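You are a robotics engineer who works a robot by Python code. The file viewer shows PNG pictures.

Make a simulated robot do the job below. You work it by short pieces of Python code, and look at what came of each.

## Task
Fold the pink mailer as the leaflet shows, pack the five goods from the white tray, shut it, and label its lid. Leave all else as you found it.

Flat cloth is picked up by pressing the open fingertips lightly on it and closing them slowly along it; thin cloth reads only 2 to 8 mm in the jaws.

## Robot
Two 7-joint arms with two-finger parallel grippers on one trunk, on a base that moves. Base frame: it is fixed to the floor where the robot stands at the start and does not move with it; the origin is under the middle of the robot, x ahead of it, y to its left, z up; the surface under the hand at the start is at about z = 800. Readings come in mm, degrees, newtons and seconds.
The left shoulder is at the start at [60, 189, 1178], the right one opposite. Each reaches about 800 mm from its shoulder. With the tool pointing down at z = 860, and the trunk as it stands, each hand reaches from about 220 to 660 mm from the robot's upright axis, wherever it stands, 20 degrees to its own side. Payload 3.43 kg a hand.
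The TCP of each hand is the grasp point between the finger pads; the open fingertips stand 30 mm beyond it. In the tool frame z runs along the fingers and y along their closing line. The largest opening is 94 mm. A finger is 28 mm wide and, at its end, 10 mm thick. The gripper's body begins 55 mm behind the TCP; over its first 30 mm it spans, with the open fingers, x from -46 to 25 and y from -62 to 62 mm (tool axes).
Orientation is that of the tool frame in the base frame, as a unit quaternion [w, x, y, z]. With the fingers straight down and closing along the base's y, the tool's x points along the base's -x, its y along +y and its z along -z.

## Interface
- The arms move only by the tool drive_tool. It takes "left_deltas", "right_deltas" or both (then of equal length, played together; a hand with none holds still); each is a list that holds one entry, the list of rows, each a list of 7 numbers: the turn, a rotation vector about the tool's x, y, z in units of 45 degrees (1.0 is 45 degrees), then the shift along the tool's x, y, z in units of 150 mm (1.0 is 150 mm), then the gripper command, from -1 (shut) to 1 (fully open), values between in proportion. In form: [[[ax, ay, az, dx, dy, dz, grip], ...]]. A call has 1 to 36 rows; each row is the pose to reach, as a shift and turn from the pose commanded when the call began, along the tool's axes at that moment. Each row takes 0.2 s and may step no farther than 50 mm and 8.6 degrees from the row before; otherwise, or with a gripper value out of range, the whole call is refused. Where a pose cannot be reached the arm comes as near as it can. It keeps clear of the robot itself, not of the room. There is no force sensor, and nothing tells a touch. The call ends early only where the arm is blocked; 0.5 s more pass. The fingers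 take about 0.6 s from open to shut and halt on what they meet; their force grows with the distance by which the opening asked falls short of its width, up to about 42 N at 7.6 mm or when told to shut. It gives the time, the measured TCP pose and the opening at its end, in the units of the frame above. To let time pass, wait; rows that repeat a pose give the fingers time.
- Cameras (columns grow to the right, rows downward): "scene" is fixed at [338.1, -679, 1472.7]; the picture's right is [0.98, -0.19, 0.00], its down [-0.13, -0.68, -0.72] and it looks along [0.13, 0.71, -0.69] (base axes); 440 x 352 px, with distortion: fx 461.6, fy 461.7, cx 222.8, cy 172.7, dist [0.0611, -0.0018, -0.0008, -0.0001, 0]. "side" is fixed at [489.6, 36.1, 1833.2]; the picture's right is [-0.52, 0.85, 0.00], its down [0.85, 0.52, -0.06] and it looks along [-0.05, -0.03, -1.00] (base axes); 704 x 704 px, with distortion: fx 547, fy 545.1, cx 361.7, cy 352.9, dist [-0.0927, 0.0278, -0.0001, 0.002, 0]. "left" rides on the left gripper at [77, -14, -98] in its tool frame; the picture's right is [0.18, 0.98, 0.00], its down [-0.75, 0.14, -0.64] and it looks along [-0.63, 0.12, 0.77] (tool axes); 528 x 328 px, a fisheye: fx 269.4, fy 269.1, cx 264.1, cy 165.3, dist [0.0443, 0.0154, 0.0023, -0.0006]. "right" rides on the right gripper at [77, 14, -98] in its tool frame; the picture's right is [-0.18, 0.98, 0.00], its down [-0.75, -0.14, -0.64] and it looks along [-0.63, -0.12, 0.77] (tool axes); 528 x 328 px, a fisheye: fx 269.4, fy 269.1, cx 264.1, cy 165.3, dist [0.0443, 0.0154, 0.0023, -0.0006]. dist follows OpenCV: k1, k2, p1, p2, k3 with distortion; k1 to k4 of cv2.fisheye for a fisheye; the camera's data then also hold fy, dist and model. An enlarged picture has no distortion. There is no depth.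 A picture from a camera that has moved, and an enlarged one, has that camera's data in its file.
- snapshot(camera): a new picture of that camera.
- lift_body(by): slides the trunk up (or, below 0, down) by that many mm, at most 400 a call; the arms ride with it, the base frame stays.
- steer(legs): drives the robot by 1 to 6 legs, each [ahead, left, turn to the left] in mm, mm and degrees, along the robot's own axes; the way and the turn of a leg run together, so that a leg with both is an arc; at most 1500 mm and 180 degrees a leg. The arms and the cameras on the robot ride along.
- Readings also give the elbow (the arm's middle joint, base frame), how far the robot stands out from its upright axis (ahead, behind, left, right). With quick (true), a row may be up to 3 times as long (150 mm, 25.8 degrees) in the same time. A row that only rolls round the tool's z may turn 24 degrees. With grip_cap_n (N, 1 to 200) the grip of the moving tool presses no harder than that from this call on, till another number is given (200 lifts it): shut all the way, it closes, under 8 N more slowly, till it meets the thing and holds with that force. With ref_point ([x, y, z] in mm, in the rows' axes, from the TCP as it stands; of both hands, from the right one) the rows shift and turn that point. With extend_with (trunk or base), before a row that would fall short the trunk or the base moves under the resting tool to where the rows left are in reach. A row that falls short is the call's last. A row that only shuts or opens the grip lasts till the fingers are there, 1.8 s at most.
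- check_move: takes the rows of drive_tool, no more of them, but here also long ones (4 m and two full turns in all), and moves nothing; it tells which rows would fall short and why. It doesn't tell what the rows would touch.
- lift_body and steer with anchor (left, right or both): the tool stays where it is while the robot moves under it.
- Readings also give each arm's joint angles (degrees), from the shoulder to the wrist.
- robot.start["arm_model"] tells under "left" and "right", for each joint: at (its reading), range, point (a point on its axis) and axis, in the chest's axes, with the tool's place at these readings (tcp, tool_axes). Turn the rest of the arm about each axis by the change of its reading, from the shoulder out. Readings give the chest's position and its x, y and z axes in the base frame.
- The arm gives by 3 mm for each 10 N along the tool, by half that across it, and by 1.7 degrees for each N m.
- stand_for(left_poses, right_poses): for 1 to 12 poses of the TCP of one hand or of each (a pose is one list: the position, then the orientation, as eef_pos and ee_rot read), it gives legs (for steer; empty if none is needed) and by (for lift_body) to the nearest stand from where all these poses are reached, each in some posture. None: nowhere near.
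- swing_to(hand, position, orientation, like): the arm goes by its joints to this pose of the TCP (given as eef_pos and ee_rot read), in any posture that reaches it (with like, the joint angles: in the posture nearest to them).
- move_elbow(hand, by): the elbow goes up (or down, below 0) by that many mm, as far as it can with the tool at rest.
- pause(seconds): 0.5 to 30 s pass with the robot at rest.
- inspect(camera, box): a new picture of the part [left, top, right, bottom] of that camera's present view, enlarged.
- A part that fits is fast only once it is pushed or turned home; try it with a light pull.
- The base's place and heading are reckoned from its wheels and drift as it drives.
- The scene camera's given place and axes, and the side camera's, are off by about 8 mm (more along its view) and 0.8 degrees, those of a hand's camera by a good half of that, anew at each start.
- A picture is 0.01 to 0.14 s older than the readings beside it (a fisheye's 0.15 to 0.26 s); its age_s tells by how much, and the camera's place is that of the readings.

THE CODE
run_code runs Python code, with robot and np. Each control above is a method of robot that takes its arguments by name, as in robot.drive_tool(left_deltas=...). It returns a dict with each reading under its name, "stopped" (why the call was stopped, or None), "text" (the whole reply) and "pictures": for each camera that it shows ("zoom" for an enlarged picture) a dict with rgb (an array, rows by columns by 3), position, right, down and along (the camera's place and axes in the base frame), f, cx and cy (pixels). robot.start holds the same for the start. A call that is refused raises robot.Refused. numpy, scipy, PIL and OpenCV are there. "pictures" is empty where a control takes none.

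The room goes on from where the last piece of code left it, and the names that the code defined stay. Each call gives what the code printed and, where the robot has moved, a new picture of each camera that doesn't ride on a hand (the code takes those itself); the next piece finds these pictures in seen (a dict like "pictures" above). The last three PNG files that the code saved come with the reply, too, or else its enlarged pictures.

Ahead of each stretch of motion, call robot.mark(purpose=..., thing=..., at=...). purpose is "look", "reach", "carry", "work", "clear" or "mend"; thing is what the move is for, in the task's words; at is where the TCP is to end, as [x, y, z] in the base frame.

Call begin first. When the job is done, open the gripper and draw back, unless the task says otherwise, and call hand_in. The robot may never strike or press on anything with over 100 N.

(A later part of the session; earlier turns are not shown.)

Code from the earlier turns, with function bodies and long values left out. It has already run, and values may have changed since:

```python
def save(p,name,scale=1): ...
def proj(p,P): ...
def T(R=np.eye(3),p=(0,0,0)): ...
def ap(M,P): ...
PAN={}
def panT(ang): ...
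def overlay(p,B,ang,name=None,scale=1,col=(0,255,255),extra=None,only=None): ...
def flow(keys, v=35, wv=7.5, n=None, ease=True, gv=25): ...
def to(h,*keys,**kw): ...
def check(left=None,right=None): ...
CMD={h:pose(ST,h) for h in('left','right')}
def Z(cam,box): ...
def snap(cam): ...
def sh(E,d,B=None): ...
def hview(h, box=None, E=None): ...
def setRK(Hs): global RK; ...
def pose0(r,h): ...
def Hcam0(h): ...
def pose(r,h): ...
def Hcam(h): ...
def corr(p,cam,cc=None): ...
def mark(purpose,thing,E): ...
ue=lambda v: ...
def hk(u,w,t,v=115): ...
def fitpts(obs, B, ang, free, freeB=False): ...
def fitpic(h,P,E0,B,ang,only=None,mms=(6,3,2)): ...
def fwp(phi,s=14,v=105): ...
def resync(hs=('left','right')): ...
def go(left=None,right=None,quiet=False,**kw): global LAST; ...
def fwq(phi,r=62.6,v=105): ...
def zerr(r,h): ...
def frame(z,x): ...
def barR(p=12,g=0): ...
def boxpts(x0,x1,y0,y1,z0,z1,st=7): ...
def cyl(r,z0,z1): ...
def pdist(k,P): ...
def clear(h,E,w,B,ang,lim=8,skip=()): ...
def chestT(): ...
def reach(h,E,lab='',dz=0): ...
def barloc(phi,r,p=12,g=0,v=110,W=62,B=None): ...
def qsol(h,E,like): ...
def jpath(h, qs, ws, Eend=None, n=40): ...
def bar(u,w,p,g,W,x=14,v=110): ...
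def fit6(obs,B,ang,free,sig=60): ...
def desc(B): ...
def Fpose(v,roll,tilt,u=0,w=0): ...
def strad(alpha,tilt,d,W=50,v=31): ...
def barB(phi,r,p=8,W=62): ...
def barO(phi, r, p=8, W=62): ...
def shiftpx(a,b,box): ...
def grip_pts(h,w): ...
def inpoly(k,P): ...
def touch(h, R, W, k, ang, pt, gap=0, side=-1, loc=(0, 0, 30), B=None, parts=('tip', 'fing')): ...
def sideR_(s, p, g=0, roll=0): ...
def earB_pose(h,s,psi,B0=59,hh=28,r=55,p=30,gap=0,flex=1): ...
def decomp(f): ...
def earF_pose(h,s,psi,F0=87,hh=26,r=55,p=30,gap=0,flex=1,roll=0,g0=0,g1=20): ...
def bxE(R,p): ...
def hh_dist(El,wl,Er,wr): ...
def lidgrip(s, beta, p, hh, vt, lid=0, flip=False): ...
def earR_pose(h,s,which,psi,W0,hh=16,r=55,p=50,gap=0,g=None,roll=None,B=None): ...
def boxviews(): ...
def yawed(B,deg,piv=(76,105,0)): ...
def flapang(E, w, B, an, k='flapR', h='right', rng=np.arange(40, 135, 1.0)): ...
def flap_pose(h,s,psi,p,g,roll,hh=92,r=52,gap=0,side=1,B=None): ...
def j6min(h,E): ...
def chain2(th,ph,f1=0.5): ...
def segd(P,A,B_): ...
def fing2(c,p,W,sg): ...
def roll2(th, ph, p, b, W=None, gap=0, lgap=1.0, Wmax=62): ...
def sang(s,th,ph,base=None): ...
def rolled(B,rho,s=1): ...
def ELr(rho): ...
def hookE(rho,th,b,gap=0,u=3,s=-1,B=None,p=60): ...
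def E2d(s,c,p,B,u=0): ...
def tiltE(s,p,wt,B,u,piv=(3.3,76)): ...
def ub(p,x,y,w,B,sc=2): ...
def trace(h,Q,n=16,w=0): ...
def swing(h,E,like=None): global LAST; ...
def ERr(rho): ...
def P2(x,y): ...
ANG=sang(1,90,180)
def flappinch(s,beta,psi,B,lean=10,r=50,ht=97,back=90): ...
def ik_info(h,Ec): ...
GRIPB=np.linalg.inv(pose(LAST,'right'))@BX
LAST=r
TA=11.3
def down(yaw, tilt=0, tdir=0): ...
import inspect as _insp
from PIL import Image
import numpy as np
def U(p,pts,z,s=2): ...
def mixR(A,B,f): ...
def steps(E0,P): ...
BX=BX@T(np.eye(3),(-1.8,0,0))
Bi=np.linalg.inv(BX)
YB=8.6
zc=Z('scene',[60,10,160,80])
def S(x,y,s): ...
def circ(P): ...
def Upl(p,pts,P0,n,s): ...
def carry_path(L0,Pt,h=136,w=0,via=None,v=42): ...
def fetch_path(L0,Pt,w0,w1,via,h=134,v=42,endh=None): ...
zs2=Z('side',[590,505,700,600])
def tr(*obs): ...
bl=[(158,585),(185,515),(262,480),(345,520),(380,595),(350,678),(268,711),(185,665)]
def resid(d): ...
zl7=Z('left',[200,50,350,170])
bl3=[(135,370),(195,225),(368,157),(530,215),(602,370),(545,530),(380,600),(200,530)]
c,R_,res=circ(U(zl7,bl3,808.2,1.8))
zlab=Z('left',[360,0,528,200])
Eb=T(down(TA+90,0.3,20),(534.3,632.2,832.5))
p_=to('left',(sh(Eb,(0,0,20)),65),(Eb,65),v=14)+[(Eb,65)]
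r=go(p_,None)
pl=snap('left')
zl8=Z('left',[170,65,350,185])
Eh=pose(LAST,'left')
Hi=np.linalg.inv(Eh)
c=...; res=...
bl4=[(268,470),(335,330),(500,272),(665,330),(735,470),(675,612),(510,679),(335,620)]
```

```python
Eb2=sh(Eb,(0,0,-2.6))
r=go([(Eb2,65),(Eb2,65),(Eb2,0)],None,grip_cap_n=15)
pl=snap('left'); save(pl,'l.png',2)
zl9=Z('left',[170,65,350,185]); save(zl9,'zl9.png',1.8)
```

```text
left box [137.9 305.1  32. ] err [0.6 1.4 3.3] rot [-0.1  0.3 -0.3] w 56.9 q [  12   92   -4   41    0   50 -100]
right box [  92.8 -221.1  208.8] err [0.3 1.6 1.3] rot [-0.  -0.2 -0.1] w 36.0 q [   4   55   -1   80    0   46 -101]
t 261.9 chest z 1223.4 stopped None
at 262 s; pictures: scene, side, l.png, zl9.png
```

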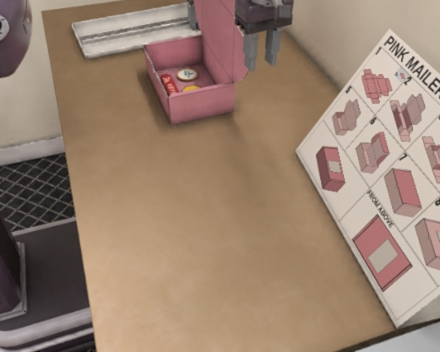

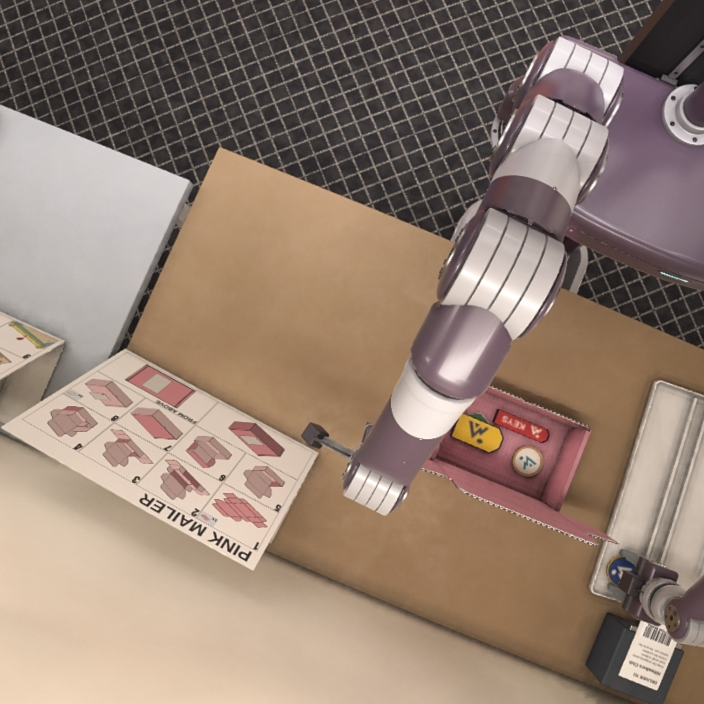

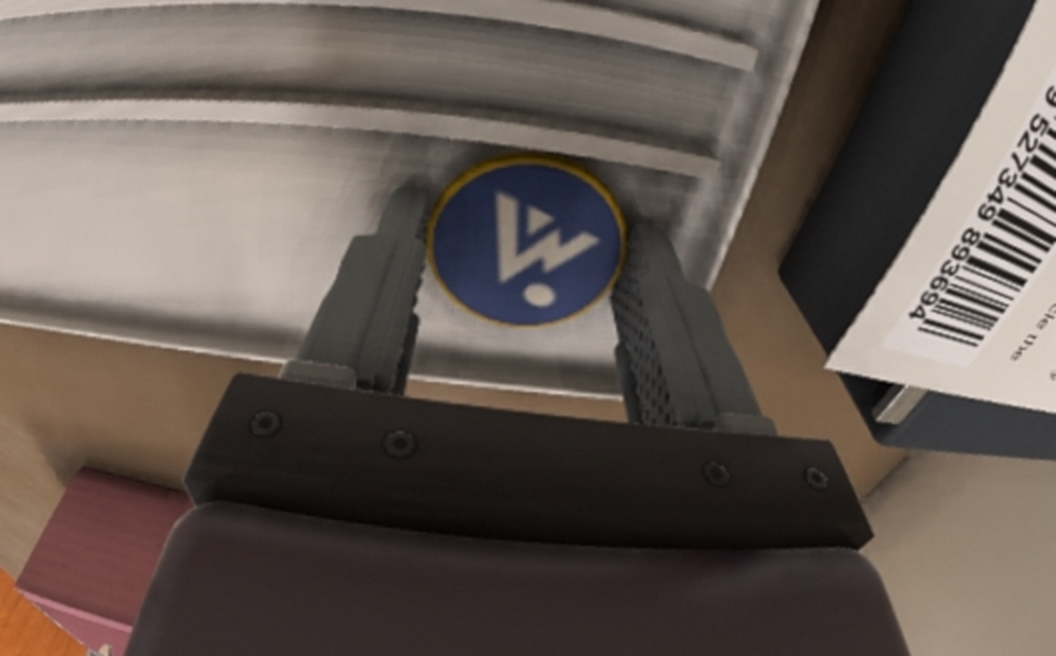

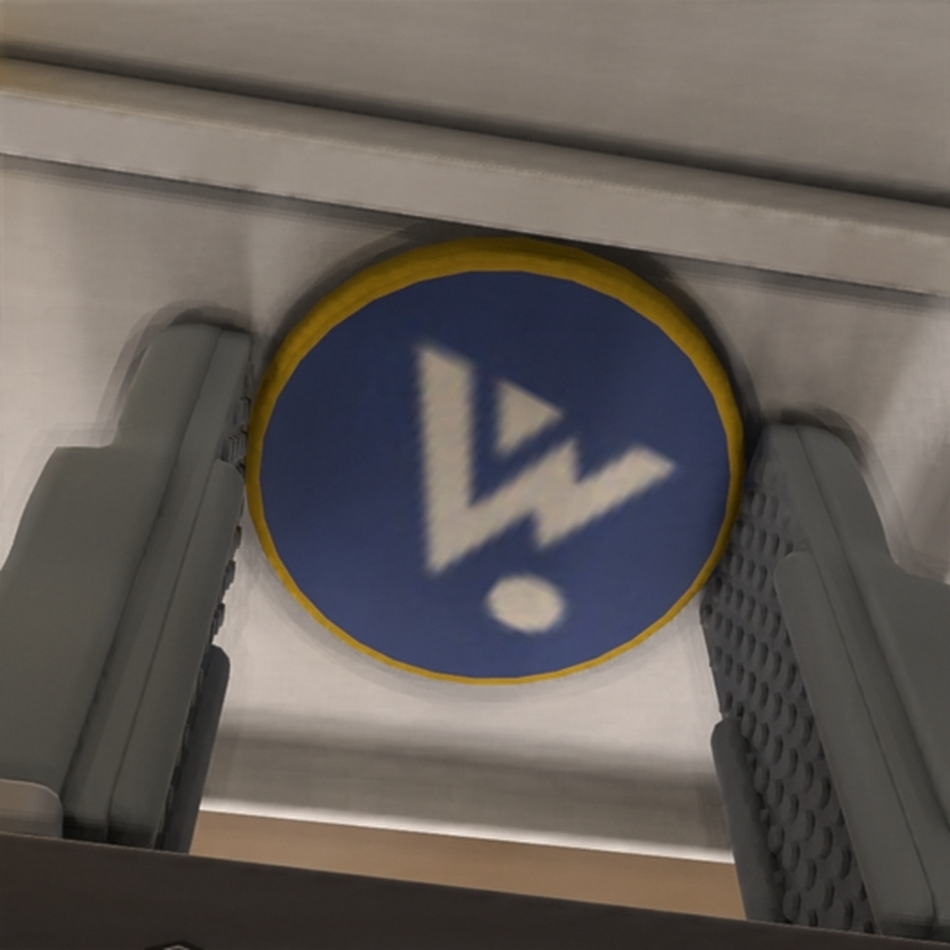

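```python
zs4=Z('side',[490,425,565,495])
Pb=T(down(YB+90),ap(BX,(15,60,41.5)))
L0=CMD['left']
mark('carry','blue disc',Pb)
r=go([(sh(L0,(0,0,7)),0),(sh(L0,(-1,0,20)),0),(sh(L0,(-4,-1,34)),0)],None)
pl=snap('left'); save(pl,'l.png',2)
ps_=np.array([proj(zs4,np.array([ap(BX,(15+28*np.cos(a),60+28*np.sin(a),10.5))]))[0] for a in np.linspace(0,6.28,24)])
from PIL import ImageDraw
im=Image.fromarray(zs4['rgb']); d=ImageDraw.Draw(im); d.line([tuple(q) for q in ps_],fill=(0,255,255)); im.save('zs4.png')
```

```text
left box [132.7 304.   62.6] err [-0.6  1.3 -0.1] rot [ 0.   0.2 -0.3] w 56.9 q [  12   83   -1   50    0   47 -100]
right box [  93.4 -220.8  208.7] err [0.8 1.9 1.2] rot [-0.  -0.2 -0.1] w 36.0 q [   4   55   -1   81    0   46 -101]
t 263.0 chest z 1223.7 stopped None
at 263 s; pictures: scene, side, l.png, zs4.png
```

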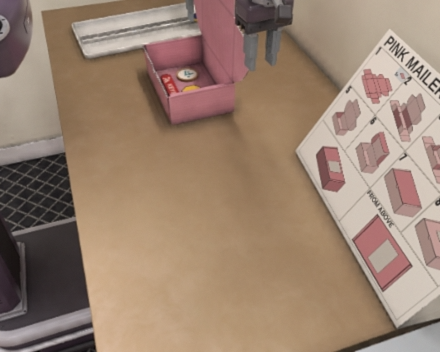

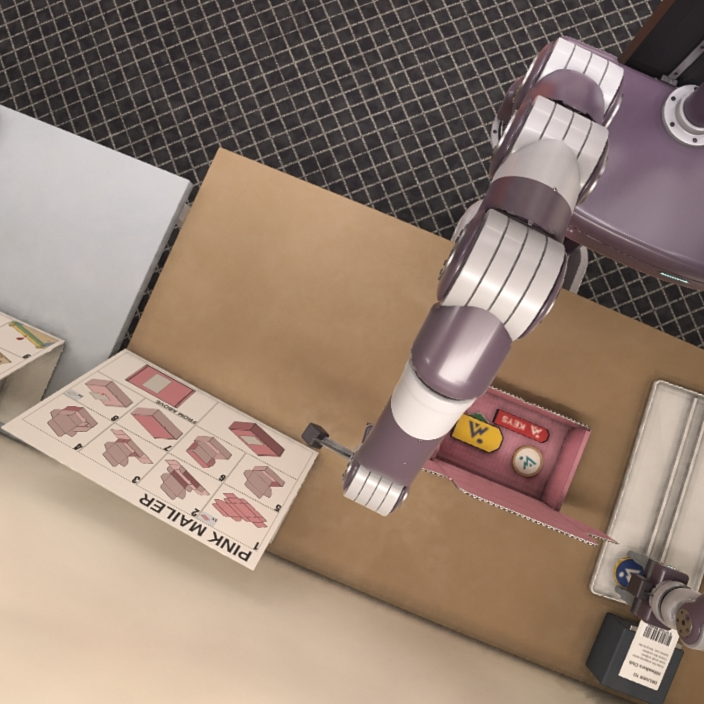

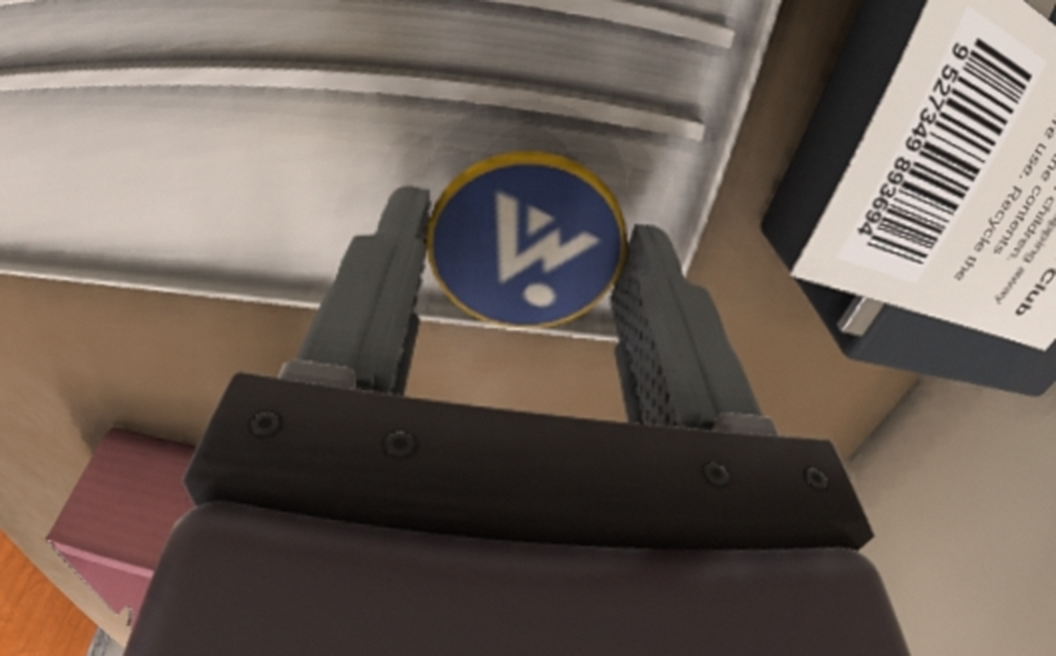

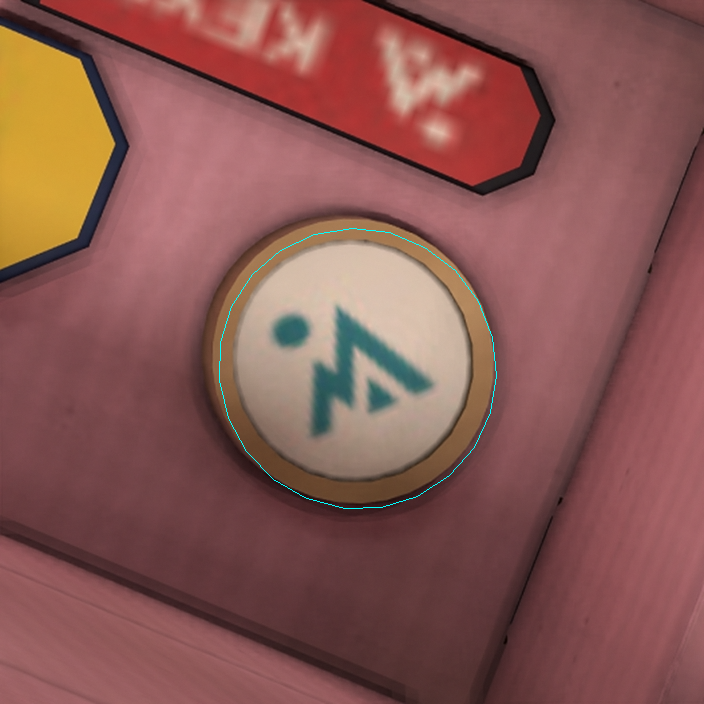

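```python
Pb=T(down(YB+90),ap(BX,(14,59.5,41.5)))
L0=CMD['left']
Rm=lambda f: mixR(L0[:3,:3],Pb[:3,:3],f)
ks=[(L0,0)]+[(T(Rm(f),ap(BX,q)),0) for f,q in [(0.15,(103,296,108)),(0.35,(40,260,130)),(0.6,(8,180,134)),(0.85,(8,108,133)),(1,(13,65,100))]]+[(sh(Pb,(0,0,28)),0)]
pl_=flow(ks,v=40)[:-1]+[(sh(Pb,(0,0,28)),0),(sh(Pb,(0,0,8)),0),(Pb,0)]
print(len(pl_),steps(L0,pl_))
ok=True
for E,w in pl_: 
    c=clear('left',E,59,BX,ANG,lim=10)
    q=ap(Bi,E[:3,3]); print(np.round(q),c)
    if 'flap' in c or 'lid' in c or 'tuck' in c: ok=False
    assert not (q[2]<118 and 76<q[1]<160), q
assert ok
r=go(pl_,None)
pl=snap('left'); save(pl,'l.png',2)
zc=Z('scene',[120,10,270,130]); save(zc,'zc.png',2)
```

```text
13 [(25.0, 0.2), (35.0, 0.3), (40.0, 0.3), (36.0, 0.3), (37.0, 0.3), (39.0, 0.3), (38.0, 0.3), (37.0, 0.4), (38.0, 0.3), (36.0, 0.2), (16.0, 0.0), (20.0, 0.0), (8.0, 0.0)]
[122. 302.  85.] 
[100. 295. 110.] 
[ 65. 280. 124.] 
[ 38. 257. 130.] 
[ 21. 225. 133.] 
[  9. 187. 134.] 
[  6. 149. 134.] 
[  8. 112. 133.] 
[ 11.  77. 117.] 
Traceback (most recent call last):
  File "code166", line 13, in <module>
    assert not (q[2]<118 and 76<q[1]<160), q
           ^^^^^^^^^^^^^^^^^^^^^^^^^^^^^^
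AssertionError: [ 11.15  77.41 117.2 ]
at 263 s; pictures: none, as the robot has not moved
```

```python
ks=[(L0,0)]+[(T(Rm(f),ap(BX,q)),0) for f,q in [(0.15,(103,296,108)),(0.35,(40,260,130)),(0.6,(8,180,134)),(0.85,(8,100,134)),(1,(13,63,102))]]+[(sh(Pb,(0,0,28)),0)]
pl_=flow(ks,v=40)[:-1]+[(sh(Pb,(0,0,28)),0),(sh(Pb,(0,0,8)),0),(Pb,0)]
print(len(pl_),steps(L0,pl_))
ok=True
for E,w in pl_: 
    c=clear('left',E,59,BX,ANG,lim=10)
    q=ap(Bi,E[:3,3]); print(np.round(q),c)
    if 'flap' in c or 'lid' in c or 'tuck' in c: ok=False
    assert not (q[2]<118 and 76<q[1]<160), q
assert ok
r=go(pl_,None)
pl=snap('left'); save(pl,'l.png',2)
zc=Z('scene',[120,10,270,130]); save(zc,'zc.png',2)
```

```text
13 [(25.0, 0.2), (35.0, 0.3), (40.0, 0.3), (36.0, 0.3), (37.0, 0.3), (40.0, 0.3), (39.0, 0.3), (38.0, 0.3), (37.0, 0.3), (36.0, 0.2), (16.0, 0.0), (20.0, 0.0), (8.0, 0.0)]
[122. 302.  85.] 
[ 99. 295. 110.] 
[ 64. 280. 124.] 
[ 37. 256. 130.] 
[ 21. 223. 133.] 
[  9. 185. 134.] 
[  6. 146. 134.] 
[  7. 108. 134.] 
[ 11.  74. 119.] 
[14. 60. 86.] 
[14. 59. 70.] 
[14. 60. 49.] 
[14. 60. 42.] 
left box [13.9 58.8 41.5] err [-0.1 -0.7 -0. ] rot [ 0.  -0.   0.2] w 56.9 q [-17  66  10  84   0  20 -72]
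right box [  92.7 -222.1  209.3] err [0.1 0.6 1.8] rot [-0.  -0.2 -0.1] w 36.0 q [   4   54    0   80    0   47 -101]
t 266.6 chest z 1223.4 stopped None
at 267 s; pictures: scene, side, l.png, zc.png
```

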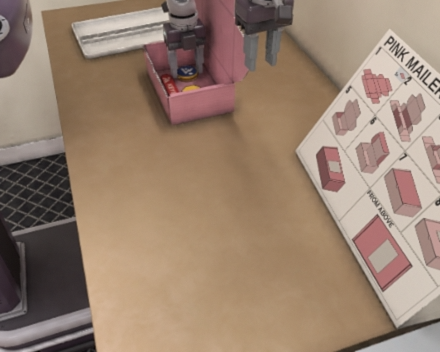

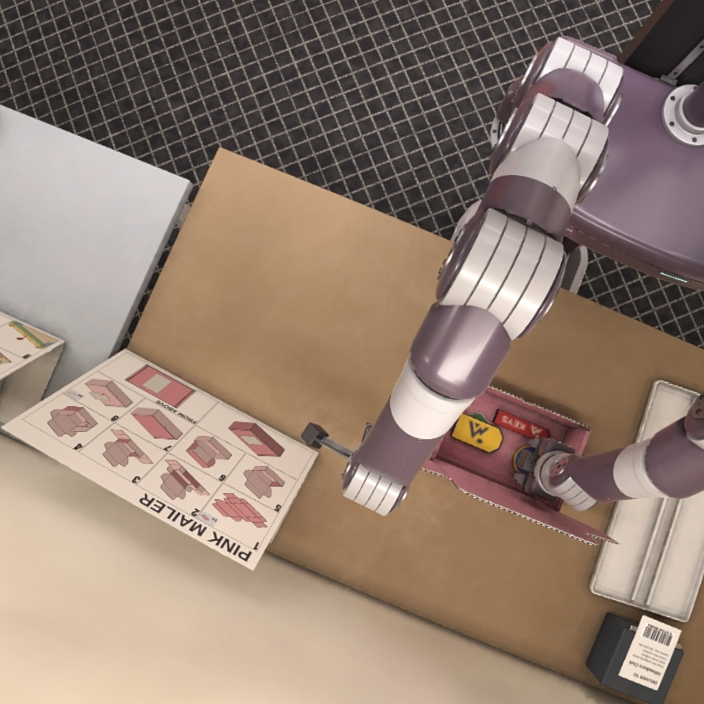

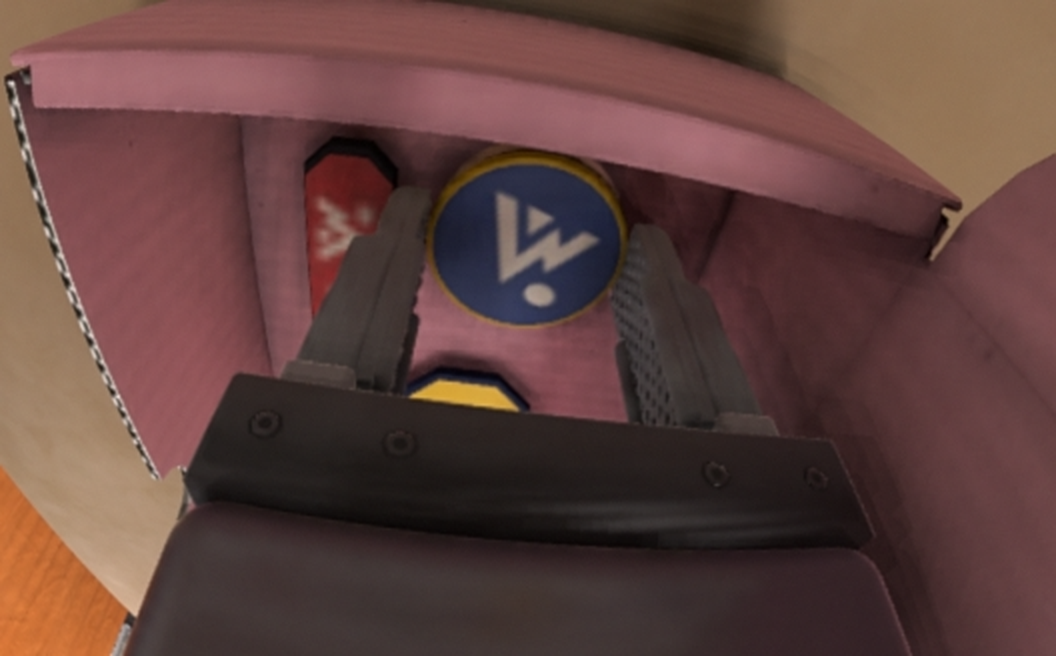

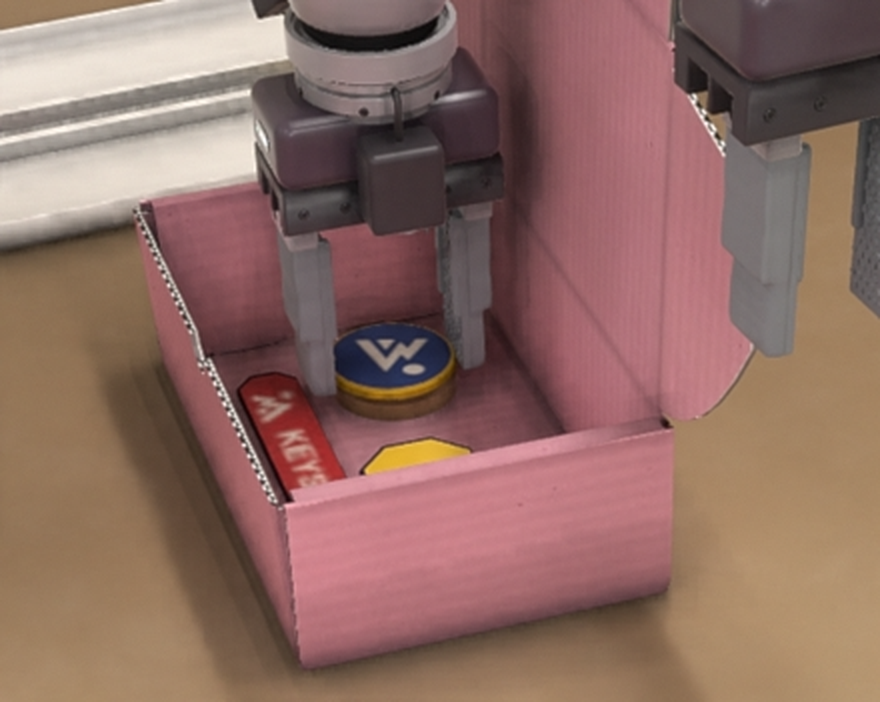

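```python
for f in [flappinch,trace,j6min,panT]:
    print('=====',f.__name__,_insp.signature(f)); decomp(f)
print(PAN['flapL']); print(PAN['tuck']); print(PAN['lid']); print(PAN['front']); print(GRIPB)
```

```text
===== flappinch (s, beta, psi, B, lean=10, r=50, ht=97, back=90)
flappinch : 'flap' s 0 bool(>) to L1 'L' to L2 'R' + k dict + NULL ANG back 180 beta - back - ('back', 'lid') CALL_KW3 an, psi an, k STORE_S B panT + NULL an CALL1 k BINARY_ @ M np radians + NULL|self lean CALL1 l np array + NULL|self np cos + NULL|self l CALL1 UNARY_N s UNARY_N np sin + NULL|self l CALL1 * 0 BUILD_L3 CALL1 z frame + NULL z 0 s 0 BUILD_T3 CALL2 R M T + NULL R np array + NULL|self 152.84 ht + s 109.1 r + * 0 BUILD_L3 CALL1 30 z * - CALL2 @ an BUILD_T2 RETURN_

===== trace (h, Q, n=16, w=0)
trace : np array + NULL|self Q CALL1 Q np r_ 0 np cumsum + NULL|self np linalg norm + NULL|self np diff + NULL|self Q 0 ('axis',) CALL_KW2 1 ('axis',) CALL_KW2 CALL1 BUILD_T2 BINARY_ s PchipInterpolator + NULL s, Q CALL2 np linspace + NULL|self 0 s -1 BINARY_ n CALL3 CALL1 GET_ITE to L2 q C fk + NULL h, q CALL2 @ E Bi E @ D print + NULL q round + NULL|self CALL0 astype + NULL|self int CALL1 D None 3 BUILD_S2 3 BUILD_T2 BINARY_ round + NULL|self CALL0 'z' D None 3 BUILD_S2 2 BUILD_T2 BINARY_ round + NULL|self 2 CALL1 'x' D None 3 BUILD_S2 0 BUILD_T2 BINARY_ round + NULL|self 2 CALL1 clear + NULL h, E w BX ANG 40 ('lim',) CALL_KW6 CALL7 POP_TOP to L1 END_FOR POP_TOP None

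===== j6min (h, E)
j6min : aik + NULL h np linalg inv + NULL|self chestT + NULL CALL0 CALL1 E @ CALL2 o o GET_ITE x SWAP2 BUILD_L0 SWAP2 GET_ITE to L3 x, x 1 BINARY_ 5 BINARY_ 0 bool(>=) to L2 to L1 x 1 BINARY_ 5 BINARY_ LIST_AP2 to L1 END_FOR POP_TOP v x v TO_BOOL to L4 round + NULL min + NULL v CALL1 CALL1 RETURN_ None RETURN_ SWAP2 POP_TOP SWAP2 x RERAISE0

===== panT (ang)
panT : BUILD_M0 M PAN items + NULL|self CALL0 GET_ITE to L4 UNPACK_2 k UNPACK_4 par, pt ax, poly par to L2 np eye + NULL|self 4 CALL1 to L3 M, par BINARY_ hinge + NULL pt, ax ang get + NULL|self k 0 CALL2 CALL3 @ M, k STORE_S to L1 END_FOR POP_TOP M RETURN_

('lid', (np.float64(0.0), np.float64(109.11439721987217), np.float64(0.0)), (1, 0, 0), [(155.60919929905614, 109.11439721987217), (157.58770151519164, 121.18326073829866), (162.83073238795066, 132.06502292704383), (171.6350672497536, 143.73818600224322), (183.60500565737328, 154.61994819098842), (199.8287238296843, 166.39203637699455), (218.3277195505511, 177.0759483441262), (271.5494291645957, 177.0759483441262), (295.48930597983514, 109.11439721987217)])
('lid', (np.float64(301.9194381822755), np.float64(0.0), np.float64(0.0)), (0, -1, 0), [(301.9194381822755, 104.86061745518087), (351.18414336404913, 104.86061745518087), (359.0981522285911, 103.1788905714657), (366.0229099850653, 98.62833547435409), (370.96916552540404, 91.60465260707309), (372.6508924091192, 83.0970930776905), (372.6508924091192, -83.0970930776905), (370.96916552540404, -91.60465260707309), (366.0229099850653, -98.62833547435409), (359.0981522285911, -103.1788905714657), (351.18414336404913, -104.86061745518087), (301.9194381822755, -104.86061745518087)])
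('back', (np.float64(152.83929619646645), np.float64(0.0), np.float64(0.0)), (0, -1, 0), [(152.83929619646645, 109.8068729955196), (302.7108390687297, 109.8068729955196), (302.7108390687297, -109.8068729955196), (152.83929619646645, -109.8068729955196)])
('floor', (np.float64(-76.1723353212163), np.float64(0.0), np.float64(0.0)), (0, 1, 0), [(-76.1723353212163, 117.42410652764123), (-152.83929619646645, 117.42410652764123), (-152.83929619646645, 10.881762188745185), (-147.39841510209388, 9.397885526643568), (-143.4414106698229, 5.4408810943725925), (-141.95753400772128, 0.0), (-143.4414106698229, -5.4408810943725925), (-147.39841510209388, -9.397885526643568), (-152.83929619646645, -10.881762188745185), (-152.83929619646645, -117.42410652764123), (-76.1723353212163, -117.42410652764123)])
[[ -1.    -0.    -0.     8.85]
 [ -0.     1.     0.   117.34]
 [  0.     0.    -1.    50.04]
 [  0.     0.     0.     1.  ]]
at 267 s; pictures: none, as the robot has not moved
```

```python
ANG['lid']=-1; ANG['flapR']=-7; ANG['flapL']=0
zr=Z('right',[240,90,430,240]); overlay(zr,BX,ANG,'zr.png',1.8,only=['lid','flapR','spineR','front','tuck'])
zs=Z('side',[400,430,630,560]); overlay(zs,BX,ANG,'zs.png',1.6,only=['lid','tuck','flapL','flapR','spineL'])
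zc=Z('scene',[180,0,290,100]); overlay(zc,BX,ANG,'zc.png',2,only=['lid','flapR','spineR','tuck'])
```

```text
at 267 s; pictures: zr.png, zs.png, zc.png
```

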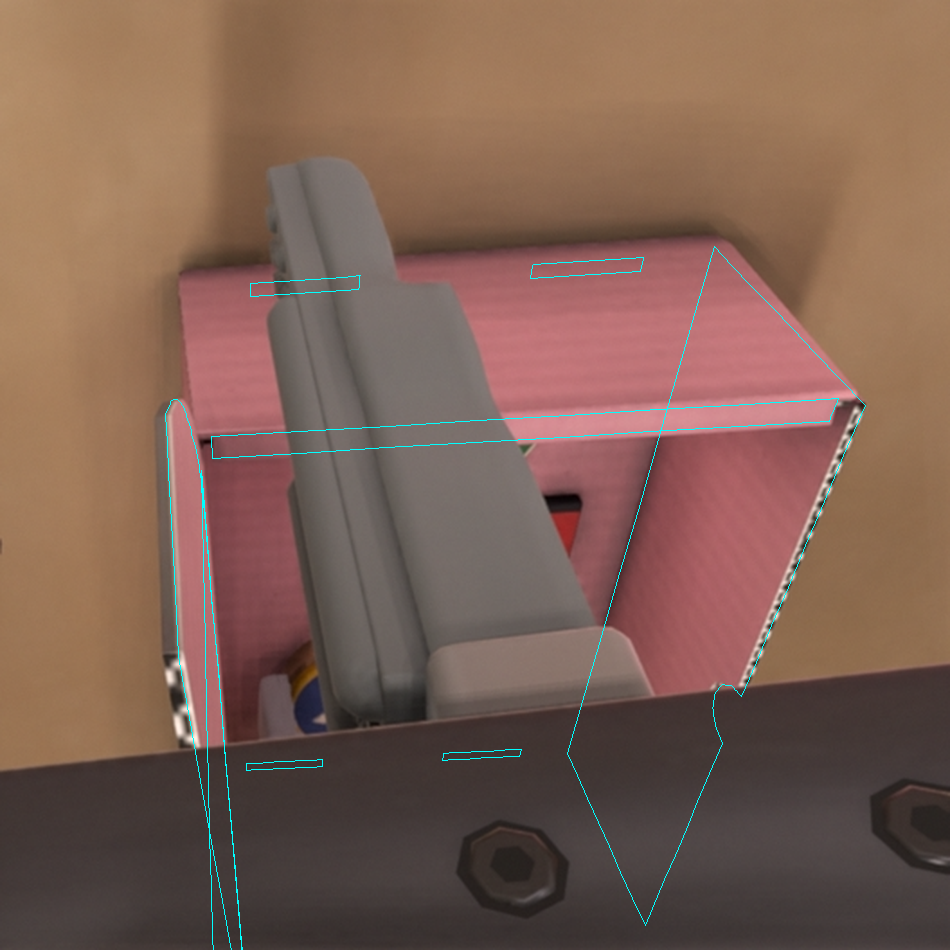

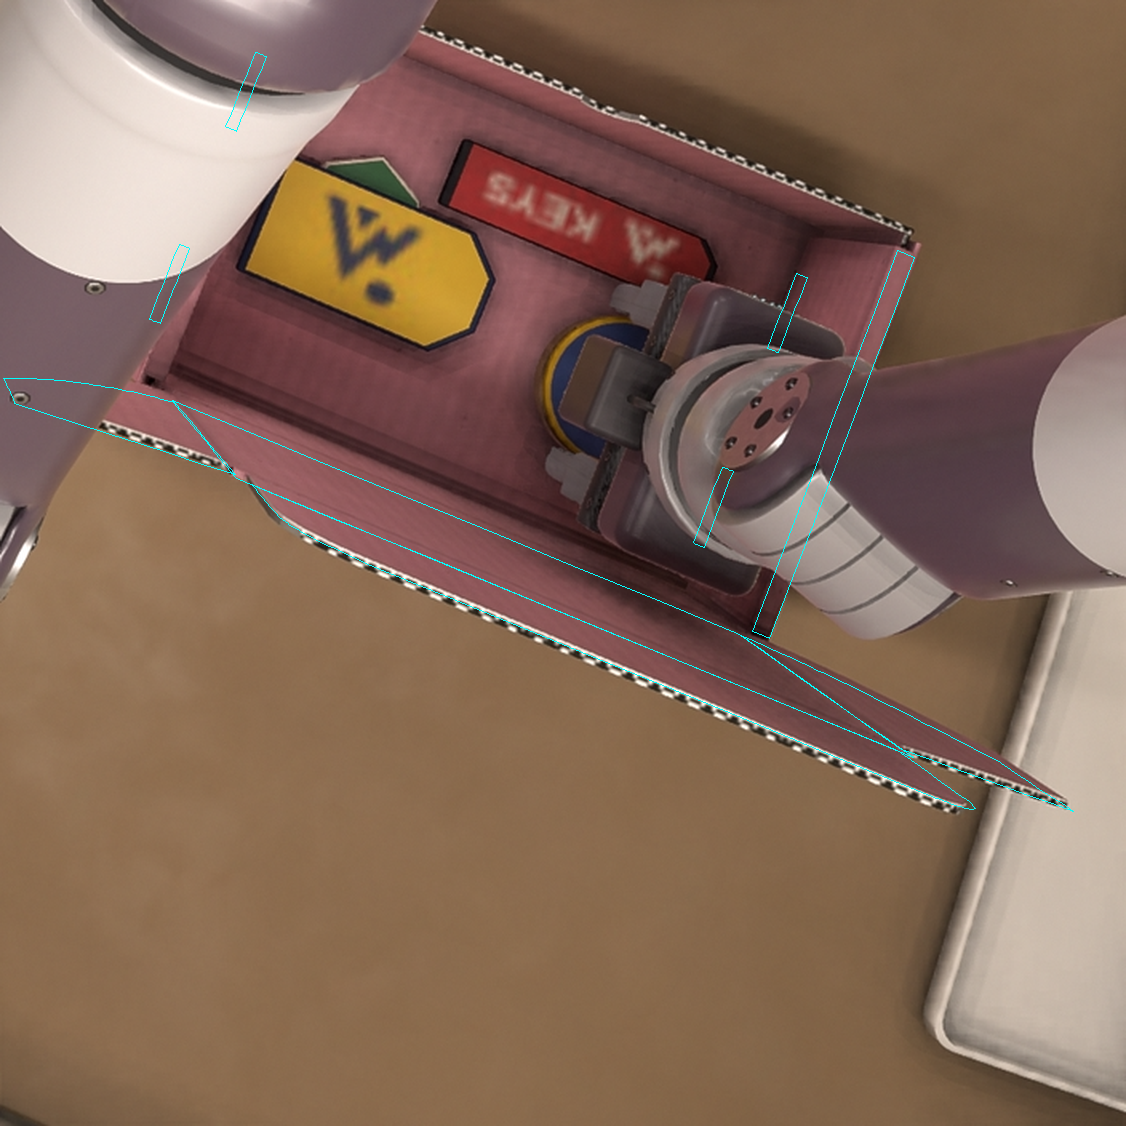

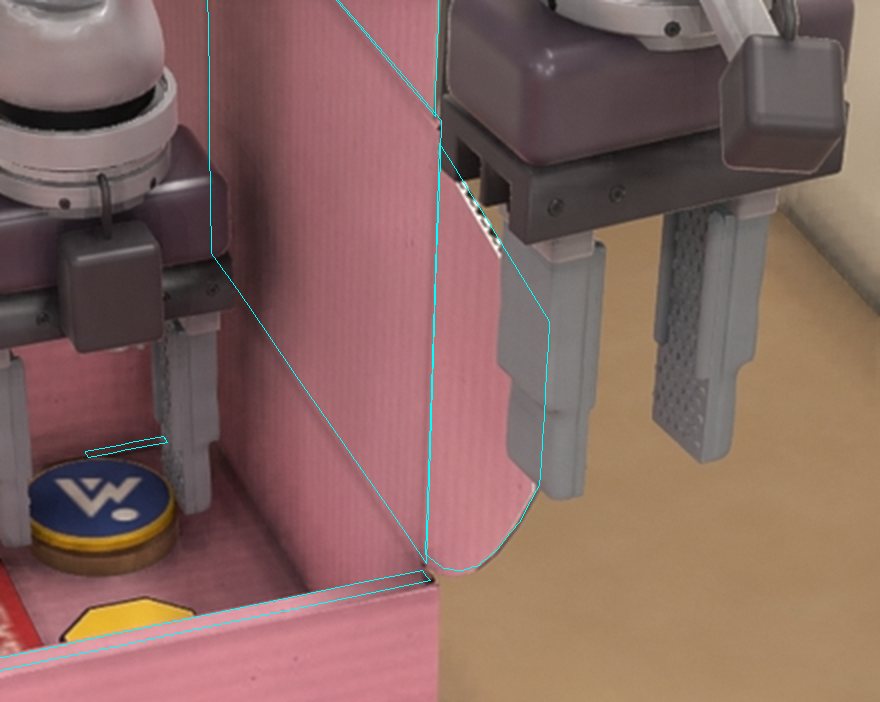

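```python
LEAN,RR,HT=3,52,101
def FP(s,beta,psi,lean=None,B=None):
    return flappinch(s,beta,psi,BX if B is None else B,lean=LEAN if lean is None else lean,r=RR,ht=HT)
def angs(beta,psi,tau=0):
    return dict(ANG,lid=90-beta,flapL=psi,flapR=psi,tuck=tau)
for beta,psi in [(91,0),(91,30),(91,60),(91,96),(80,96),(70,96),(60,96),(52,96),(47,96),(42,96)]:
    for h,s in (('left',1),('right',-1)):
        E,an=FP(s,beta,psi)
        print(beta,psi,h,np.round(ap(Bi,E[:3,3])),clear(h,E,3,BX,angs(beta,psi),lim=12,skip=('flapL','flapR')),end=' ')
        reach(h,E)
L0=CMD['left']
pre=[(sh(L0,(0,0,100)),60),(T(L0[:3,:3],ap(BX,(14,215,200))),40),(sh(FP(1,91,0)[0],(0,55,0)),30)]
seq=[(91,0),(91,24),(91,48),(91,72),(91,96)]+[(b,96) for b in (86,81,76,71,66,61,56,52,48,45,42)]
check(pre+[(FP(1,b,p)[0],0) for b,p in seq],[(CMD['right'],30)]*3+[(FP(-1,b,p)[0],0) for b,p in seq])
```

```text
91 0 left [ 78. 163. 208.]       | pos p51..57 [  5  44 -91]>[  4  50 -91]
91 0 right [  78. -163.  208.]       | pos p51..57 [  4  44 -91]>[  4  50 -90]
91 30 left [ 52. 155. 208.]       | pos p45..60 [  5  37 -61]>[  3  52 -59]
91 30 right [  52. -155.  208.]       | pos p45..60 [  4  37 -60]>[  3  52 -59]
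91 60 left [ 32. 136. 208.]       | pos p42..60 [  3  33 -26]>[  2  51 -25]
91 60 right [  32. -136.  208.]       | pos p42..60 [  2  33 -25]>[  1  51 -24]
91 96 left [ 25. 104. 209.] hous/tuck 8      | pos p42..60 [-1 33 19]>[-1 51 18]
91 96 right [  25. -104.  209.] hous/tuck 8      | pos p42..60 [-2 33 19]>[-1 51 18]
80 96 left [  1. 104. 196.] hous/tuck 8      | pos p30..51 [-18  10  37]>[-6 31 25]
80 96 right [   1. -104.  196.] hous/tuck 8      | pos p30..54 [-20  11  39]>[-6 34 25] | neg7- p30..30 [ 160  -11 -141]>[ 160  -11 -141]
70 96 left [-19. 104. 182.] hous/tuck 8      | pos p21..42 [-143   11  165]>[-28  14  48] | neg7- p15..42 [ 24 -16  -2]>[ 152  -14 -132]
70 96 right [ -19. -104.  182.] hous/tuck 8      | pos p21..42 [-142   11  163]>[-29  14  49] | neg7- p18..42 [ 30 -13  -9]>[ 151  -14 -131]
60 96 left [-35. 104. 163.] hous/tuck 8      | pos p24..30 [-145   18  168]>[-130   14  153] | neg7- p18..30 [ 27 -23  -3]>[ 50 -14 -27] | neg7+ p3..15 [ 17 -37   8]>[ 24 -26   0]
60 96 right [ -35. -104.  163.] hous/tuck 8      | pos p24..30 [-144   18  167]>[-130   14  152] | neg7- p15..30 [ 25 -26  -1]>[ 50 -14 -28] | neg7+ p3..12 [ 18 -37   8]>[ 22 -29   2]
52 96 left [-46. 104. 147.] hous/tuck 8      | neg7- p18..18 [ 28 -31  -2]>[ 28 -31  -2] | neg7+ p-9..15 [ 17 -57  13]>[ 26 -34   1]
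52 96 right [ -46. -104.  147.] hous/tuck 8      | neg7- p18..18 [ 28 -32  -2]>[ 28 -32  -2] | neg7+ p-9..15 [ 17 -57  13]>[ 26 -34   0]
47 96 left [-52. 104. 136.] hous/tuck 8      | neg7+ p-15..12 [ 18 -67  16]>[ 26 -42   3]
47 96 right [ -52. -104.  136.] hous/tuck 8      | neg7+ p-15..12 [ 18 -67  15]>[ 26 -42   3]
42 96 left [-57. 104. 125.] hous/tuck 8      | neg7+ p-21..6 [ 20 -77  18]>[ 25 -52   7]
42 96 right [ -57. -104.  125.] hous/tuck 8      | neg7+ p-21..6 [ 20 -77  18]>[ 25 -52   6]
19 rows: left hand would fall short: row 17, 18, 19 (row 17: joint 3, 7 at its end (1 is at the shoulder); short by 11.0 mm and 4.0 degrees; another posture of the arm reaches the last pose; with extend_with the robot looks for a place from which the rows are in reach)
right hand would fall short: row 17, 18, 19 (row 17: joint 3, 7 at its end (1 is at the shoulder); short by 11.0 mm and 4.0 degrees; another posture of the arm reaches the last pose; with extend_with the robot looks for a place from which the rows are in reach)
at 267 s; pictures: scene, side
```

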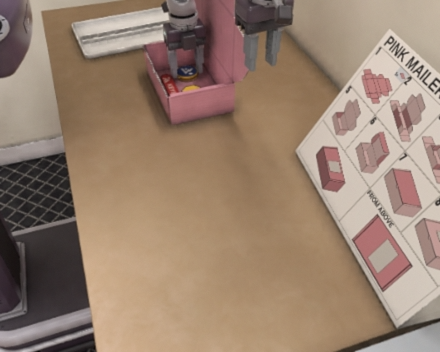

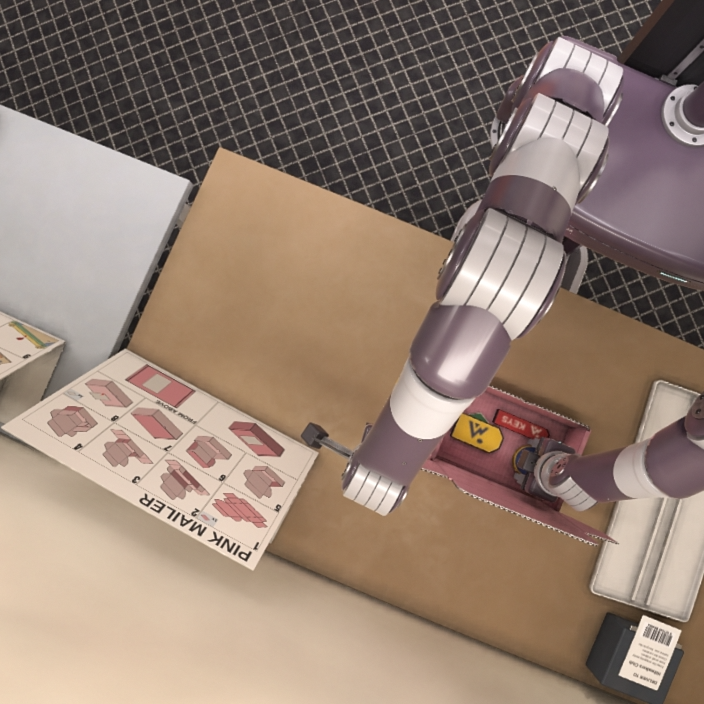

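```python
LEAN=5
def pushR(s,th):
    # jaws along v, camera to the robot, top of the hand leaning outward by th
    t=np.radians(th); return frame((0,-s*np.sin(t),-np.cos(t)),(-1,0,0))
def flap_pt(s,beta,psi,hh,r,off=0,B=None):
    k='flapL' if s>0 else 'flapR'
    M=(BX if B is None else B)@panT(angs(beta,psi))[k]
    return ap(M,(152.84+hh,s*(109.1+r),-1.15-off))
def pushE(s,beta,psi,th=22,w=40,hh=100,r=42,off=0):
    R=BX[:3,:3]@pushR(s,th)
    ysgn=-s*np.sign((Bi[:3,:3]@R[:,1])[1])      # tool y side that faces the box
    C=np.array([-14,ysgn*(w/2+10),30])
    return T(R,flap_pt(s,beta,psi,hh,r,off)-R@C)
for beta,psi,off in [(91,45,15),(91,45,0),(91,70,0),(91,97,0),(80,97,0),(65,97,0),(55,97,0),(47,97,0),(42,97,0)]:
    for h,s in (('left',1),('right',-1)):
        E=pushE(s,beta,psi,off=off)
        print(beta,psi,h,np.round(ap(Bi,E[:3,3])),clear(h,E,40,BX,angs(beta,psi),lim=8),end=' ')
        reach(h,E)
def paths(s):
    h='left' if s>0 else 'right'
    a=[(FP(s,91,p)[0],0) for p in (0,25,50,75,100)]
    E1=a[-1][0]; E2=pushE(s,91,45,off=16)
    a+=[(sh(E1,(0,s*22,12)),40),(T(mixR(E1[:3,:3],E2[:3,:3],0.5),ap(BX,(24,s*160,250))),40),(sh(E2,(0,4*s,30)),40),(E2,40)]
    a+=[(pushE(s,91,p),40) for p in (45,70,97)]+[(pushE(s,b,97),40) for b in (80,70,60,50,42)]
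    return a
check(pre+paths(1),[(CMD['right'],30)]*3+paths(-1))
```

```text
91 45 left [ 46. 189. 194.] tip-/flapL -1      | pos p42..51 [ 33  43 -36]>[ 29  51 -29] | neg7+ p42..69 [-147  -43  144]>[-156  -67  160]
91 45 right [  46. -189.  194.] tip+/flapR -1      | pos p42..51 [ 32  43 -35]>[ 28  51 -29] | neg7+ p42..69 [-148  -43  145]>[-157  -67  160]
91 45 left [ 35. 179. 194.] tip-/flapL -1, fing-/flapL 4      | pos p39..51 [ 35  41 -37]>[ 29  51 -29] | neg7+ p39..66 [-145  -41  143]>[-156  -64  159]
91 45 right [  35. -179.  194.] tip+/flapR -1, fing+/flapR 4      | pos p39..51 [ 35  40 -37]>[ 28  51 -28] | neg7+ p39..66 [-145  -40  143]>[-156  -64  160]
91 70 left [ 25. 164. 194.] tip-/flapL -1, fing-/flapL 6      | pos p39..51 [ 36  40 -36]>[ 29  50 -27] | neg7+ p39..63 [-144  -40  144]>[-155  -61  159]
91 70 right [  25. -164.  194.] tip+/flapR -1, fing+/flapR 6      | pos p39..51 [ 35  40 -36]>[ 29  50 -27] | neg7+ p39..63 [-145  -40  144]>[-155  -61  160]
91 97 left [ 22. 144. 194.] tip-/flapL 0, fing-/flapL 7      | pos p36..54 [ 39  37 -38]>[ 29  52 -23] | neg7+ p36..63 [-141  -37  142]>[-154  -60  162]
91 97 right [  22. -144.  194.] tip+/flapR 0, fing+/flapR 7      | pos p36..54 [ 38  37 -37]>[ 28  52 -23] | neg7+ p36..63 [-142  -37  143]>[-155  -60  162]
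80 97 left [  4. 144. 184.] tip-/flapL 0, fing-/flapL 6      | pos p33..54 [ 41  35 -41]>[ 29  52 -23] | neg7+ p33..57 [-139  -35  139]>[-153  -55  158]
80 97 right [   4. -144.  184.] tip+/flapR 0, fing+/flapR 6      | pos p33..54 [ 41  34 -41]>[ 28  52 -23] | neg7+ p33..57 [-139  -34  139]>[-153  -55  159]
65 97 left [-18. 144. 166.] tip-/flapL 0, fing-/flapL 5      | pos p27..51 [ 48  30 -49]>[ 30  49 -26] | neg7+ p27..51 [-132  -30  131]>[-150  -49  154]
65 97 right [ -18. -144.  166.] tip+/flapR 0, fing+/flapR 5      | pos p27..51 [ 48  30 -49]>[ 29  49 -25] | neg7+ p27..51 [-132  -30  131]>[-151  -49  155]
55 97 left [-29. 144. 151.] tip-/flapL 0, fing-/flapL 5      | pos p24..45 [ 52  29 -54]>[ 33  44 -30] | neg7+ p24..45 [-128  -29  126]>[-147  -44  150]
55 97 right [ -29. -144.  151.] tip+/flapR 0, fing+/flapR 5      | pos p24..48 [ 52  28 -53]>[ 31  47 -27] | neg7+ p24..48 [-128  -28  127]>[-149  -47  153]
47 97 left [-37. 144. 138.] tip-/flapL 0, fing-/flapL 4      | pos p21..42 [ 57  27 -59]>[ 34  42 -32] | neg7+ p21..42 [-123  -27  121]>[-146  -42  148]
47 97 right [ -37. -144.  138.] tip+/flapR 0, fing+/flapR 4      | pos p21..45 [ 56  26 -59]>[ 32  44 -30] | neg7+ p21..45 [-124  -26  121]>[-148  -44  150]
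42 97 left [-40. 144. 129.] tip-/flapL 0, fing-/flapL 4      | pos p18..42 [ 62  25 -65]>[ 34  42 -32] | neg7+ p18..42 [-118  -25  115]>[-146  -42  148]
42 97 right [ -40. -144.  129.] tip+/flapR 0, fing+/flapR 4      | pos p18..42 [ 62  25 -65]>[ 34  42 -32] | neg7+ p18..42 [-118  -25  115]>[-146  -42  148]
20 rows: every row is in reach
at 267 s; pictures: scene, side
```

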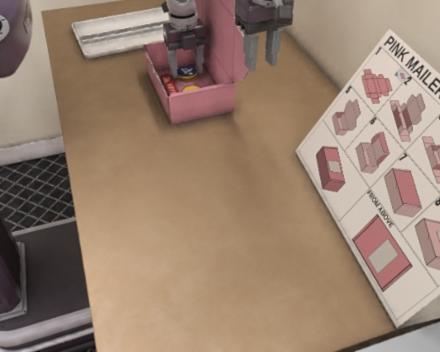

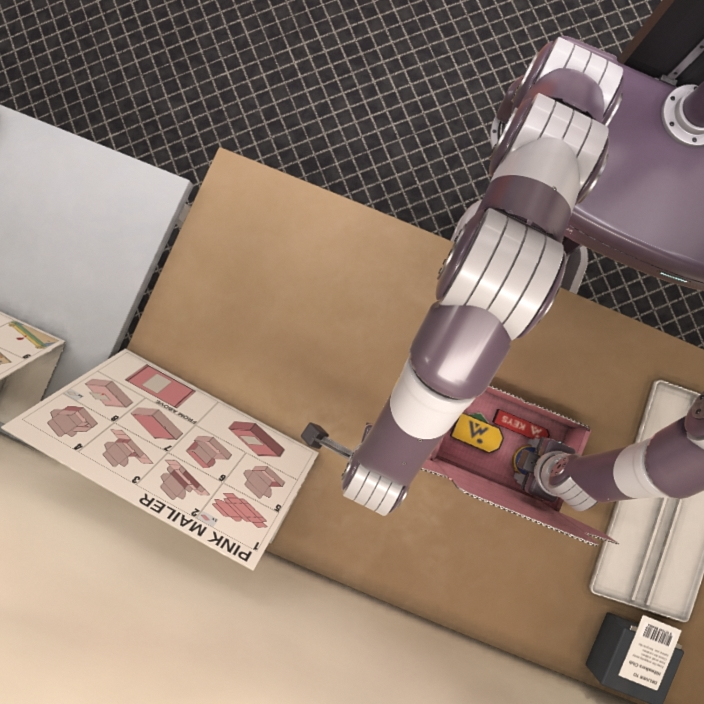

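```python
def pushE(s,beta,psi,th=22,w=40,hh=100,r1=60,off=0):
    R=BX[:3,:3]@pushR(s,th)
    ysgn=-s*np.sign((Bi[:3,:3]@R[:,1])[1])
    if psi<=90: C=np.array([14,ysgn*(w/2+10),30]); rr=r1
    else: C=np.array([-14,ysgn*(w/2+10),30]); rr=r1-28
    return T(R,flap_pt(s,beta,psi,hh,rr,off)-R@C)
for beta,psi,off in [(91,45,15),(91,45,0),(91,70,0),(91,90,0),(91,97,0),(80,97,0),(65,97,0),(55,97,0),(47,97,0),(42,97,0)]:
    E=pushE(1,beta,psi,off=off)
    print(beta,psi,np.round(ap(Bi,E[:3,3])),clear('left',E,40,BX,angs(beta,psi),lim=8),end=' '); reach('left',E)
L0=CMD['left']; R0=CMD['right']
EL=FP(1,91,0)[0]; ER=FP(-1,91,-7)[0]
Rm=lambda f: mixR(L0[:3,:3],EL[:3,:3],f)
ks=[(L0,65),(sh(L0,(0,0,40)),65),(T(Rm(0.2),ap(BX,(12,72,140))),55),(T(Rm(0.6),ap(BX,(16,135,222))),36),(T(Rm(0.9),ap(BX,(48,170,252))),26),(sh(EL,(0,4,36)),26),(EL,26)]
pl_=flow(ks,v=32)
pr_=to('right',(sh(ER,(1,-30,1)),28),(ER,26),v=16)
pr_=[(R0,36)]*(len(pl_)-len(pr_))+pr_
print(len(pl_),steps(L0,pl_))
for E,w in pl_: print(np.round(ap(Bi,E[:3,3])),round(w),clear('left',E,w,BX,ANG,lim=12))
for E,w in pr_[-5:]: print(np.round(ap(Bi,E[:3,3])),round(w),clear('right',E,w,BX,ANG,lim=12))
check(pl_,pr_)
```

```text
91 45 [ 61. 202. 194.]       | pos p45..51 [ 31  46 -34]>[ 28  52 -30] | neg7+ p45..69 [-149  -46  146]>[-156  -68  159]
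91 45 [ 50. 191. 194.] tip-/flapL 0      | pos p42..51 [ 33  43 -36]>[ 28  51 -30] | neg7+ p42..69 [-147  -43  144]>[-156  -67  160]
91 70 [ 36. 170. 194.] tip-/flapL 0      | pos p39..51 [ 35  40 -37]>[ 29  50 -28] | neg7+ p39..66 [-145  -40  143]>[-155  -64  160]
91 90 [ 32. 149. 194.] tip-/flapL 0, fing-/flapL 7      | pos p39..51 [ 36  39 -35]>[ 30  49 -26] | neg7+ p39..63 [-144  -39  145]>[-154  -60  161]
91 97 [ 32. 145. 194.] tip-/flapL 0, fing-/flapL 7      | pos p39..54 [ 36  39 -35]>[ 29  52 -23] | neg7+ p39..63 [-144  -39  145]>[-154  -60  162]
80 97 [ 13. 145. 186.] tip-/flapL 0, fing-/flapL 6      | pos p36..51 [ 39  37 -38]>[ 30  49 -25] | neg7+ p36..60 [-141  -37  142]>[-153  -57  160]
65 97 [ -9. 145. 170.] tip-/flapL 0, fing-/flapL 5      | pos p30..51 [ 44  33 -45]>[ 30  49 -26] | neg7+ p30..51 [-136  -33  135]>[-150  -49  154]
55 97 [-21. 145. 157.] tip-/flapL 0, fing-/flapL 5      | pos p24..48 [ 52  29 -54]>[ 31  47 -28] | neg7+ p24..48 [-128  -29  126]>[-149  -47  152]
47 97 [-29. 145. 145.] tip-/flapL 0, fing-/lid 8, fing-/flapL 4      | pos p21..45 [ 56  27 -59]>[ 32  44 -30] | neg7+ p21..45 [-124  -27  121]>[-148  -44  150]
42 97 [-33. 145. 136.] tip-/flapL 0, fing-/lid 6, fing-/flapL 4      | pos p21..45 [ 56  27 -59]>[ 32  44 -30] | neg7+ p21..45 [-124  -27  121]>[-148  -44  150]
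12 [(18.0, 0.0), (30.0, 0.1), (30.0, 0.5), (29.0, 0.5), (30.0, 0.6), (31.0, 0.6), (30.0, 0.6), (32.0, 0.8), (30.0, 0.8), (31.0, 0.5), (23.0, 0.1), (16.0, 0.0)]
[14. 59. 59.] 65 wrist/tuck 12
[14. 60. 89.] 64 
[ 13.  65. 119.] 59 
[ 12.  74. 146.] 54 
[ 12.  89. 172.] 48 
[ 13. 109. 196.] 43 
[ 15. 130. 218.] 37 
[ 25. 153. 238.] 32 
[ 46. 170. 252.] 27 
[ 76. 168. 246.] 26 
[ 79. 166. 223.] 26 tip-/flapL 12
[ 78. 164. 208.] 26 tip+/flapL 12, fing+/flapL 11, fing-/flapL 11
[  90. -214.  208.] 34 
[  87. -199.  208.] 30 
[  85. -184.  208.] 27 tip-/flapR 10
[  85. -169.  208.] 26 tip-/flapR 11, fing-/flapR 11
[  85. -163.  207.] 26 tip+/flapR 12, fing+/flapR 11, fing-/flapR 11
12 rows: every row is in reach
at 267 s; pictures: scene, side
```

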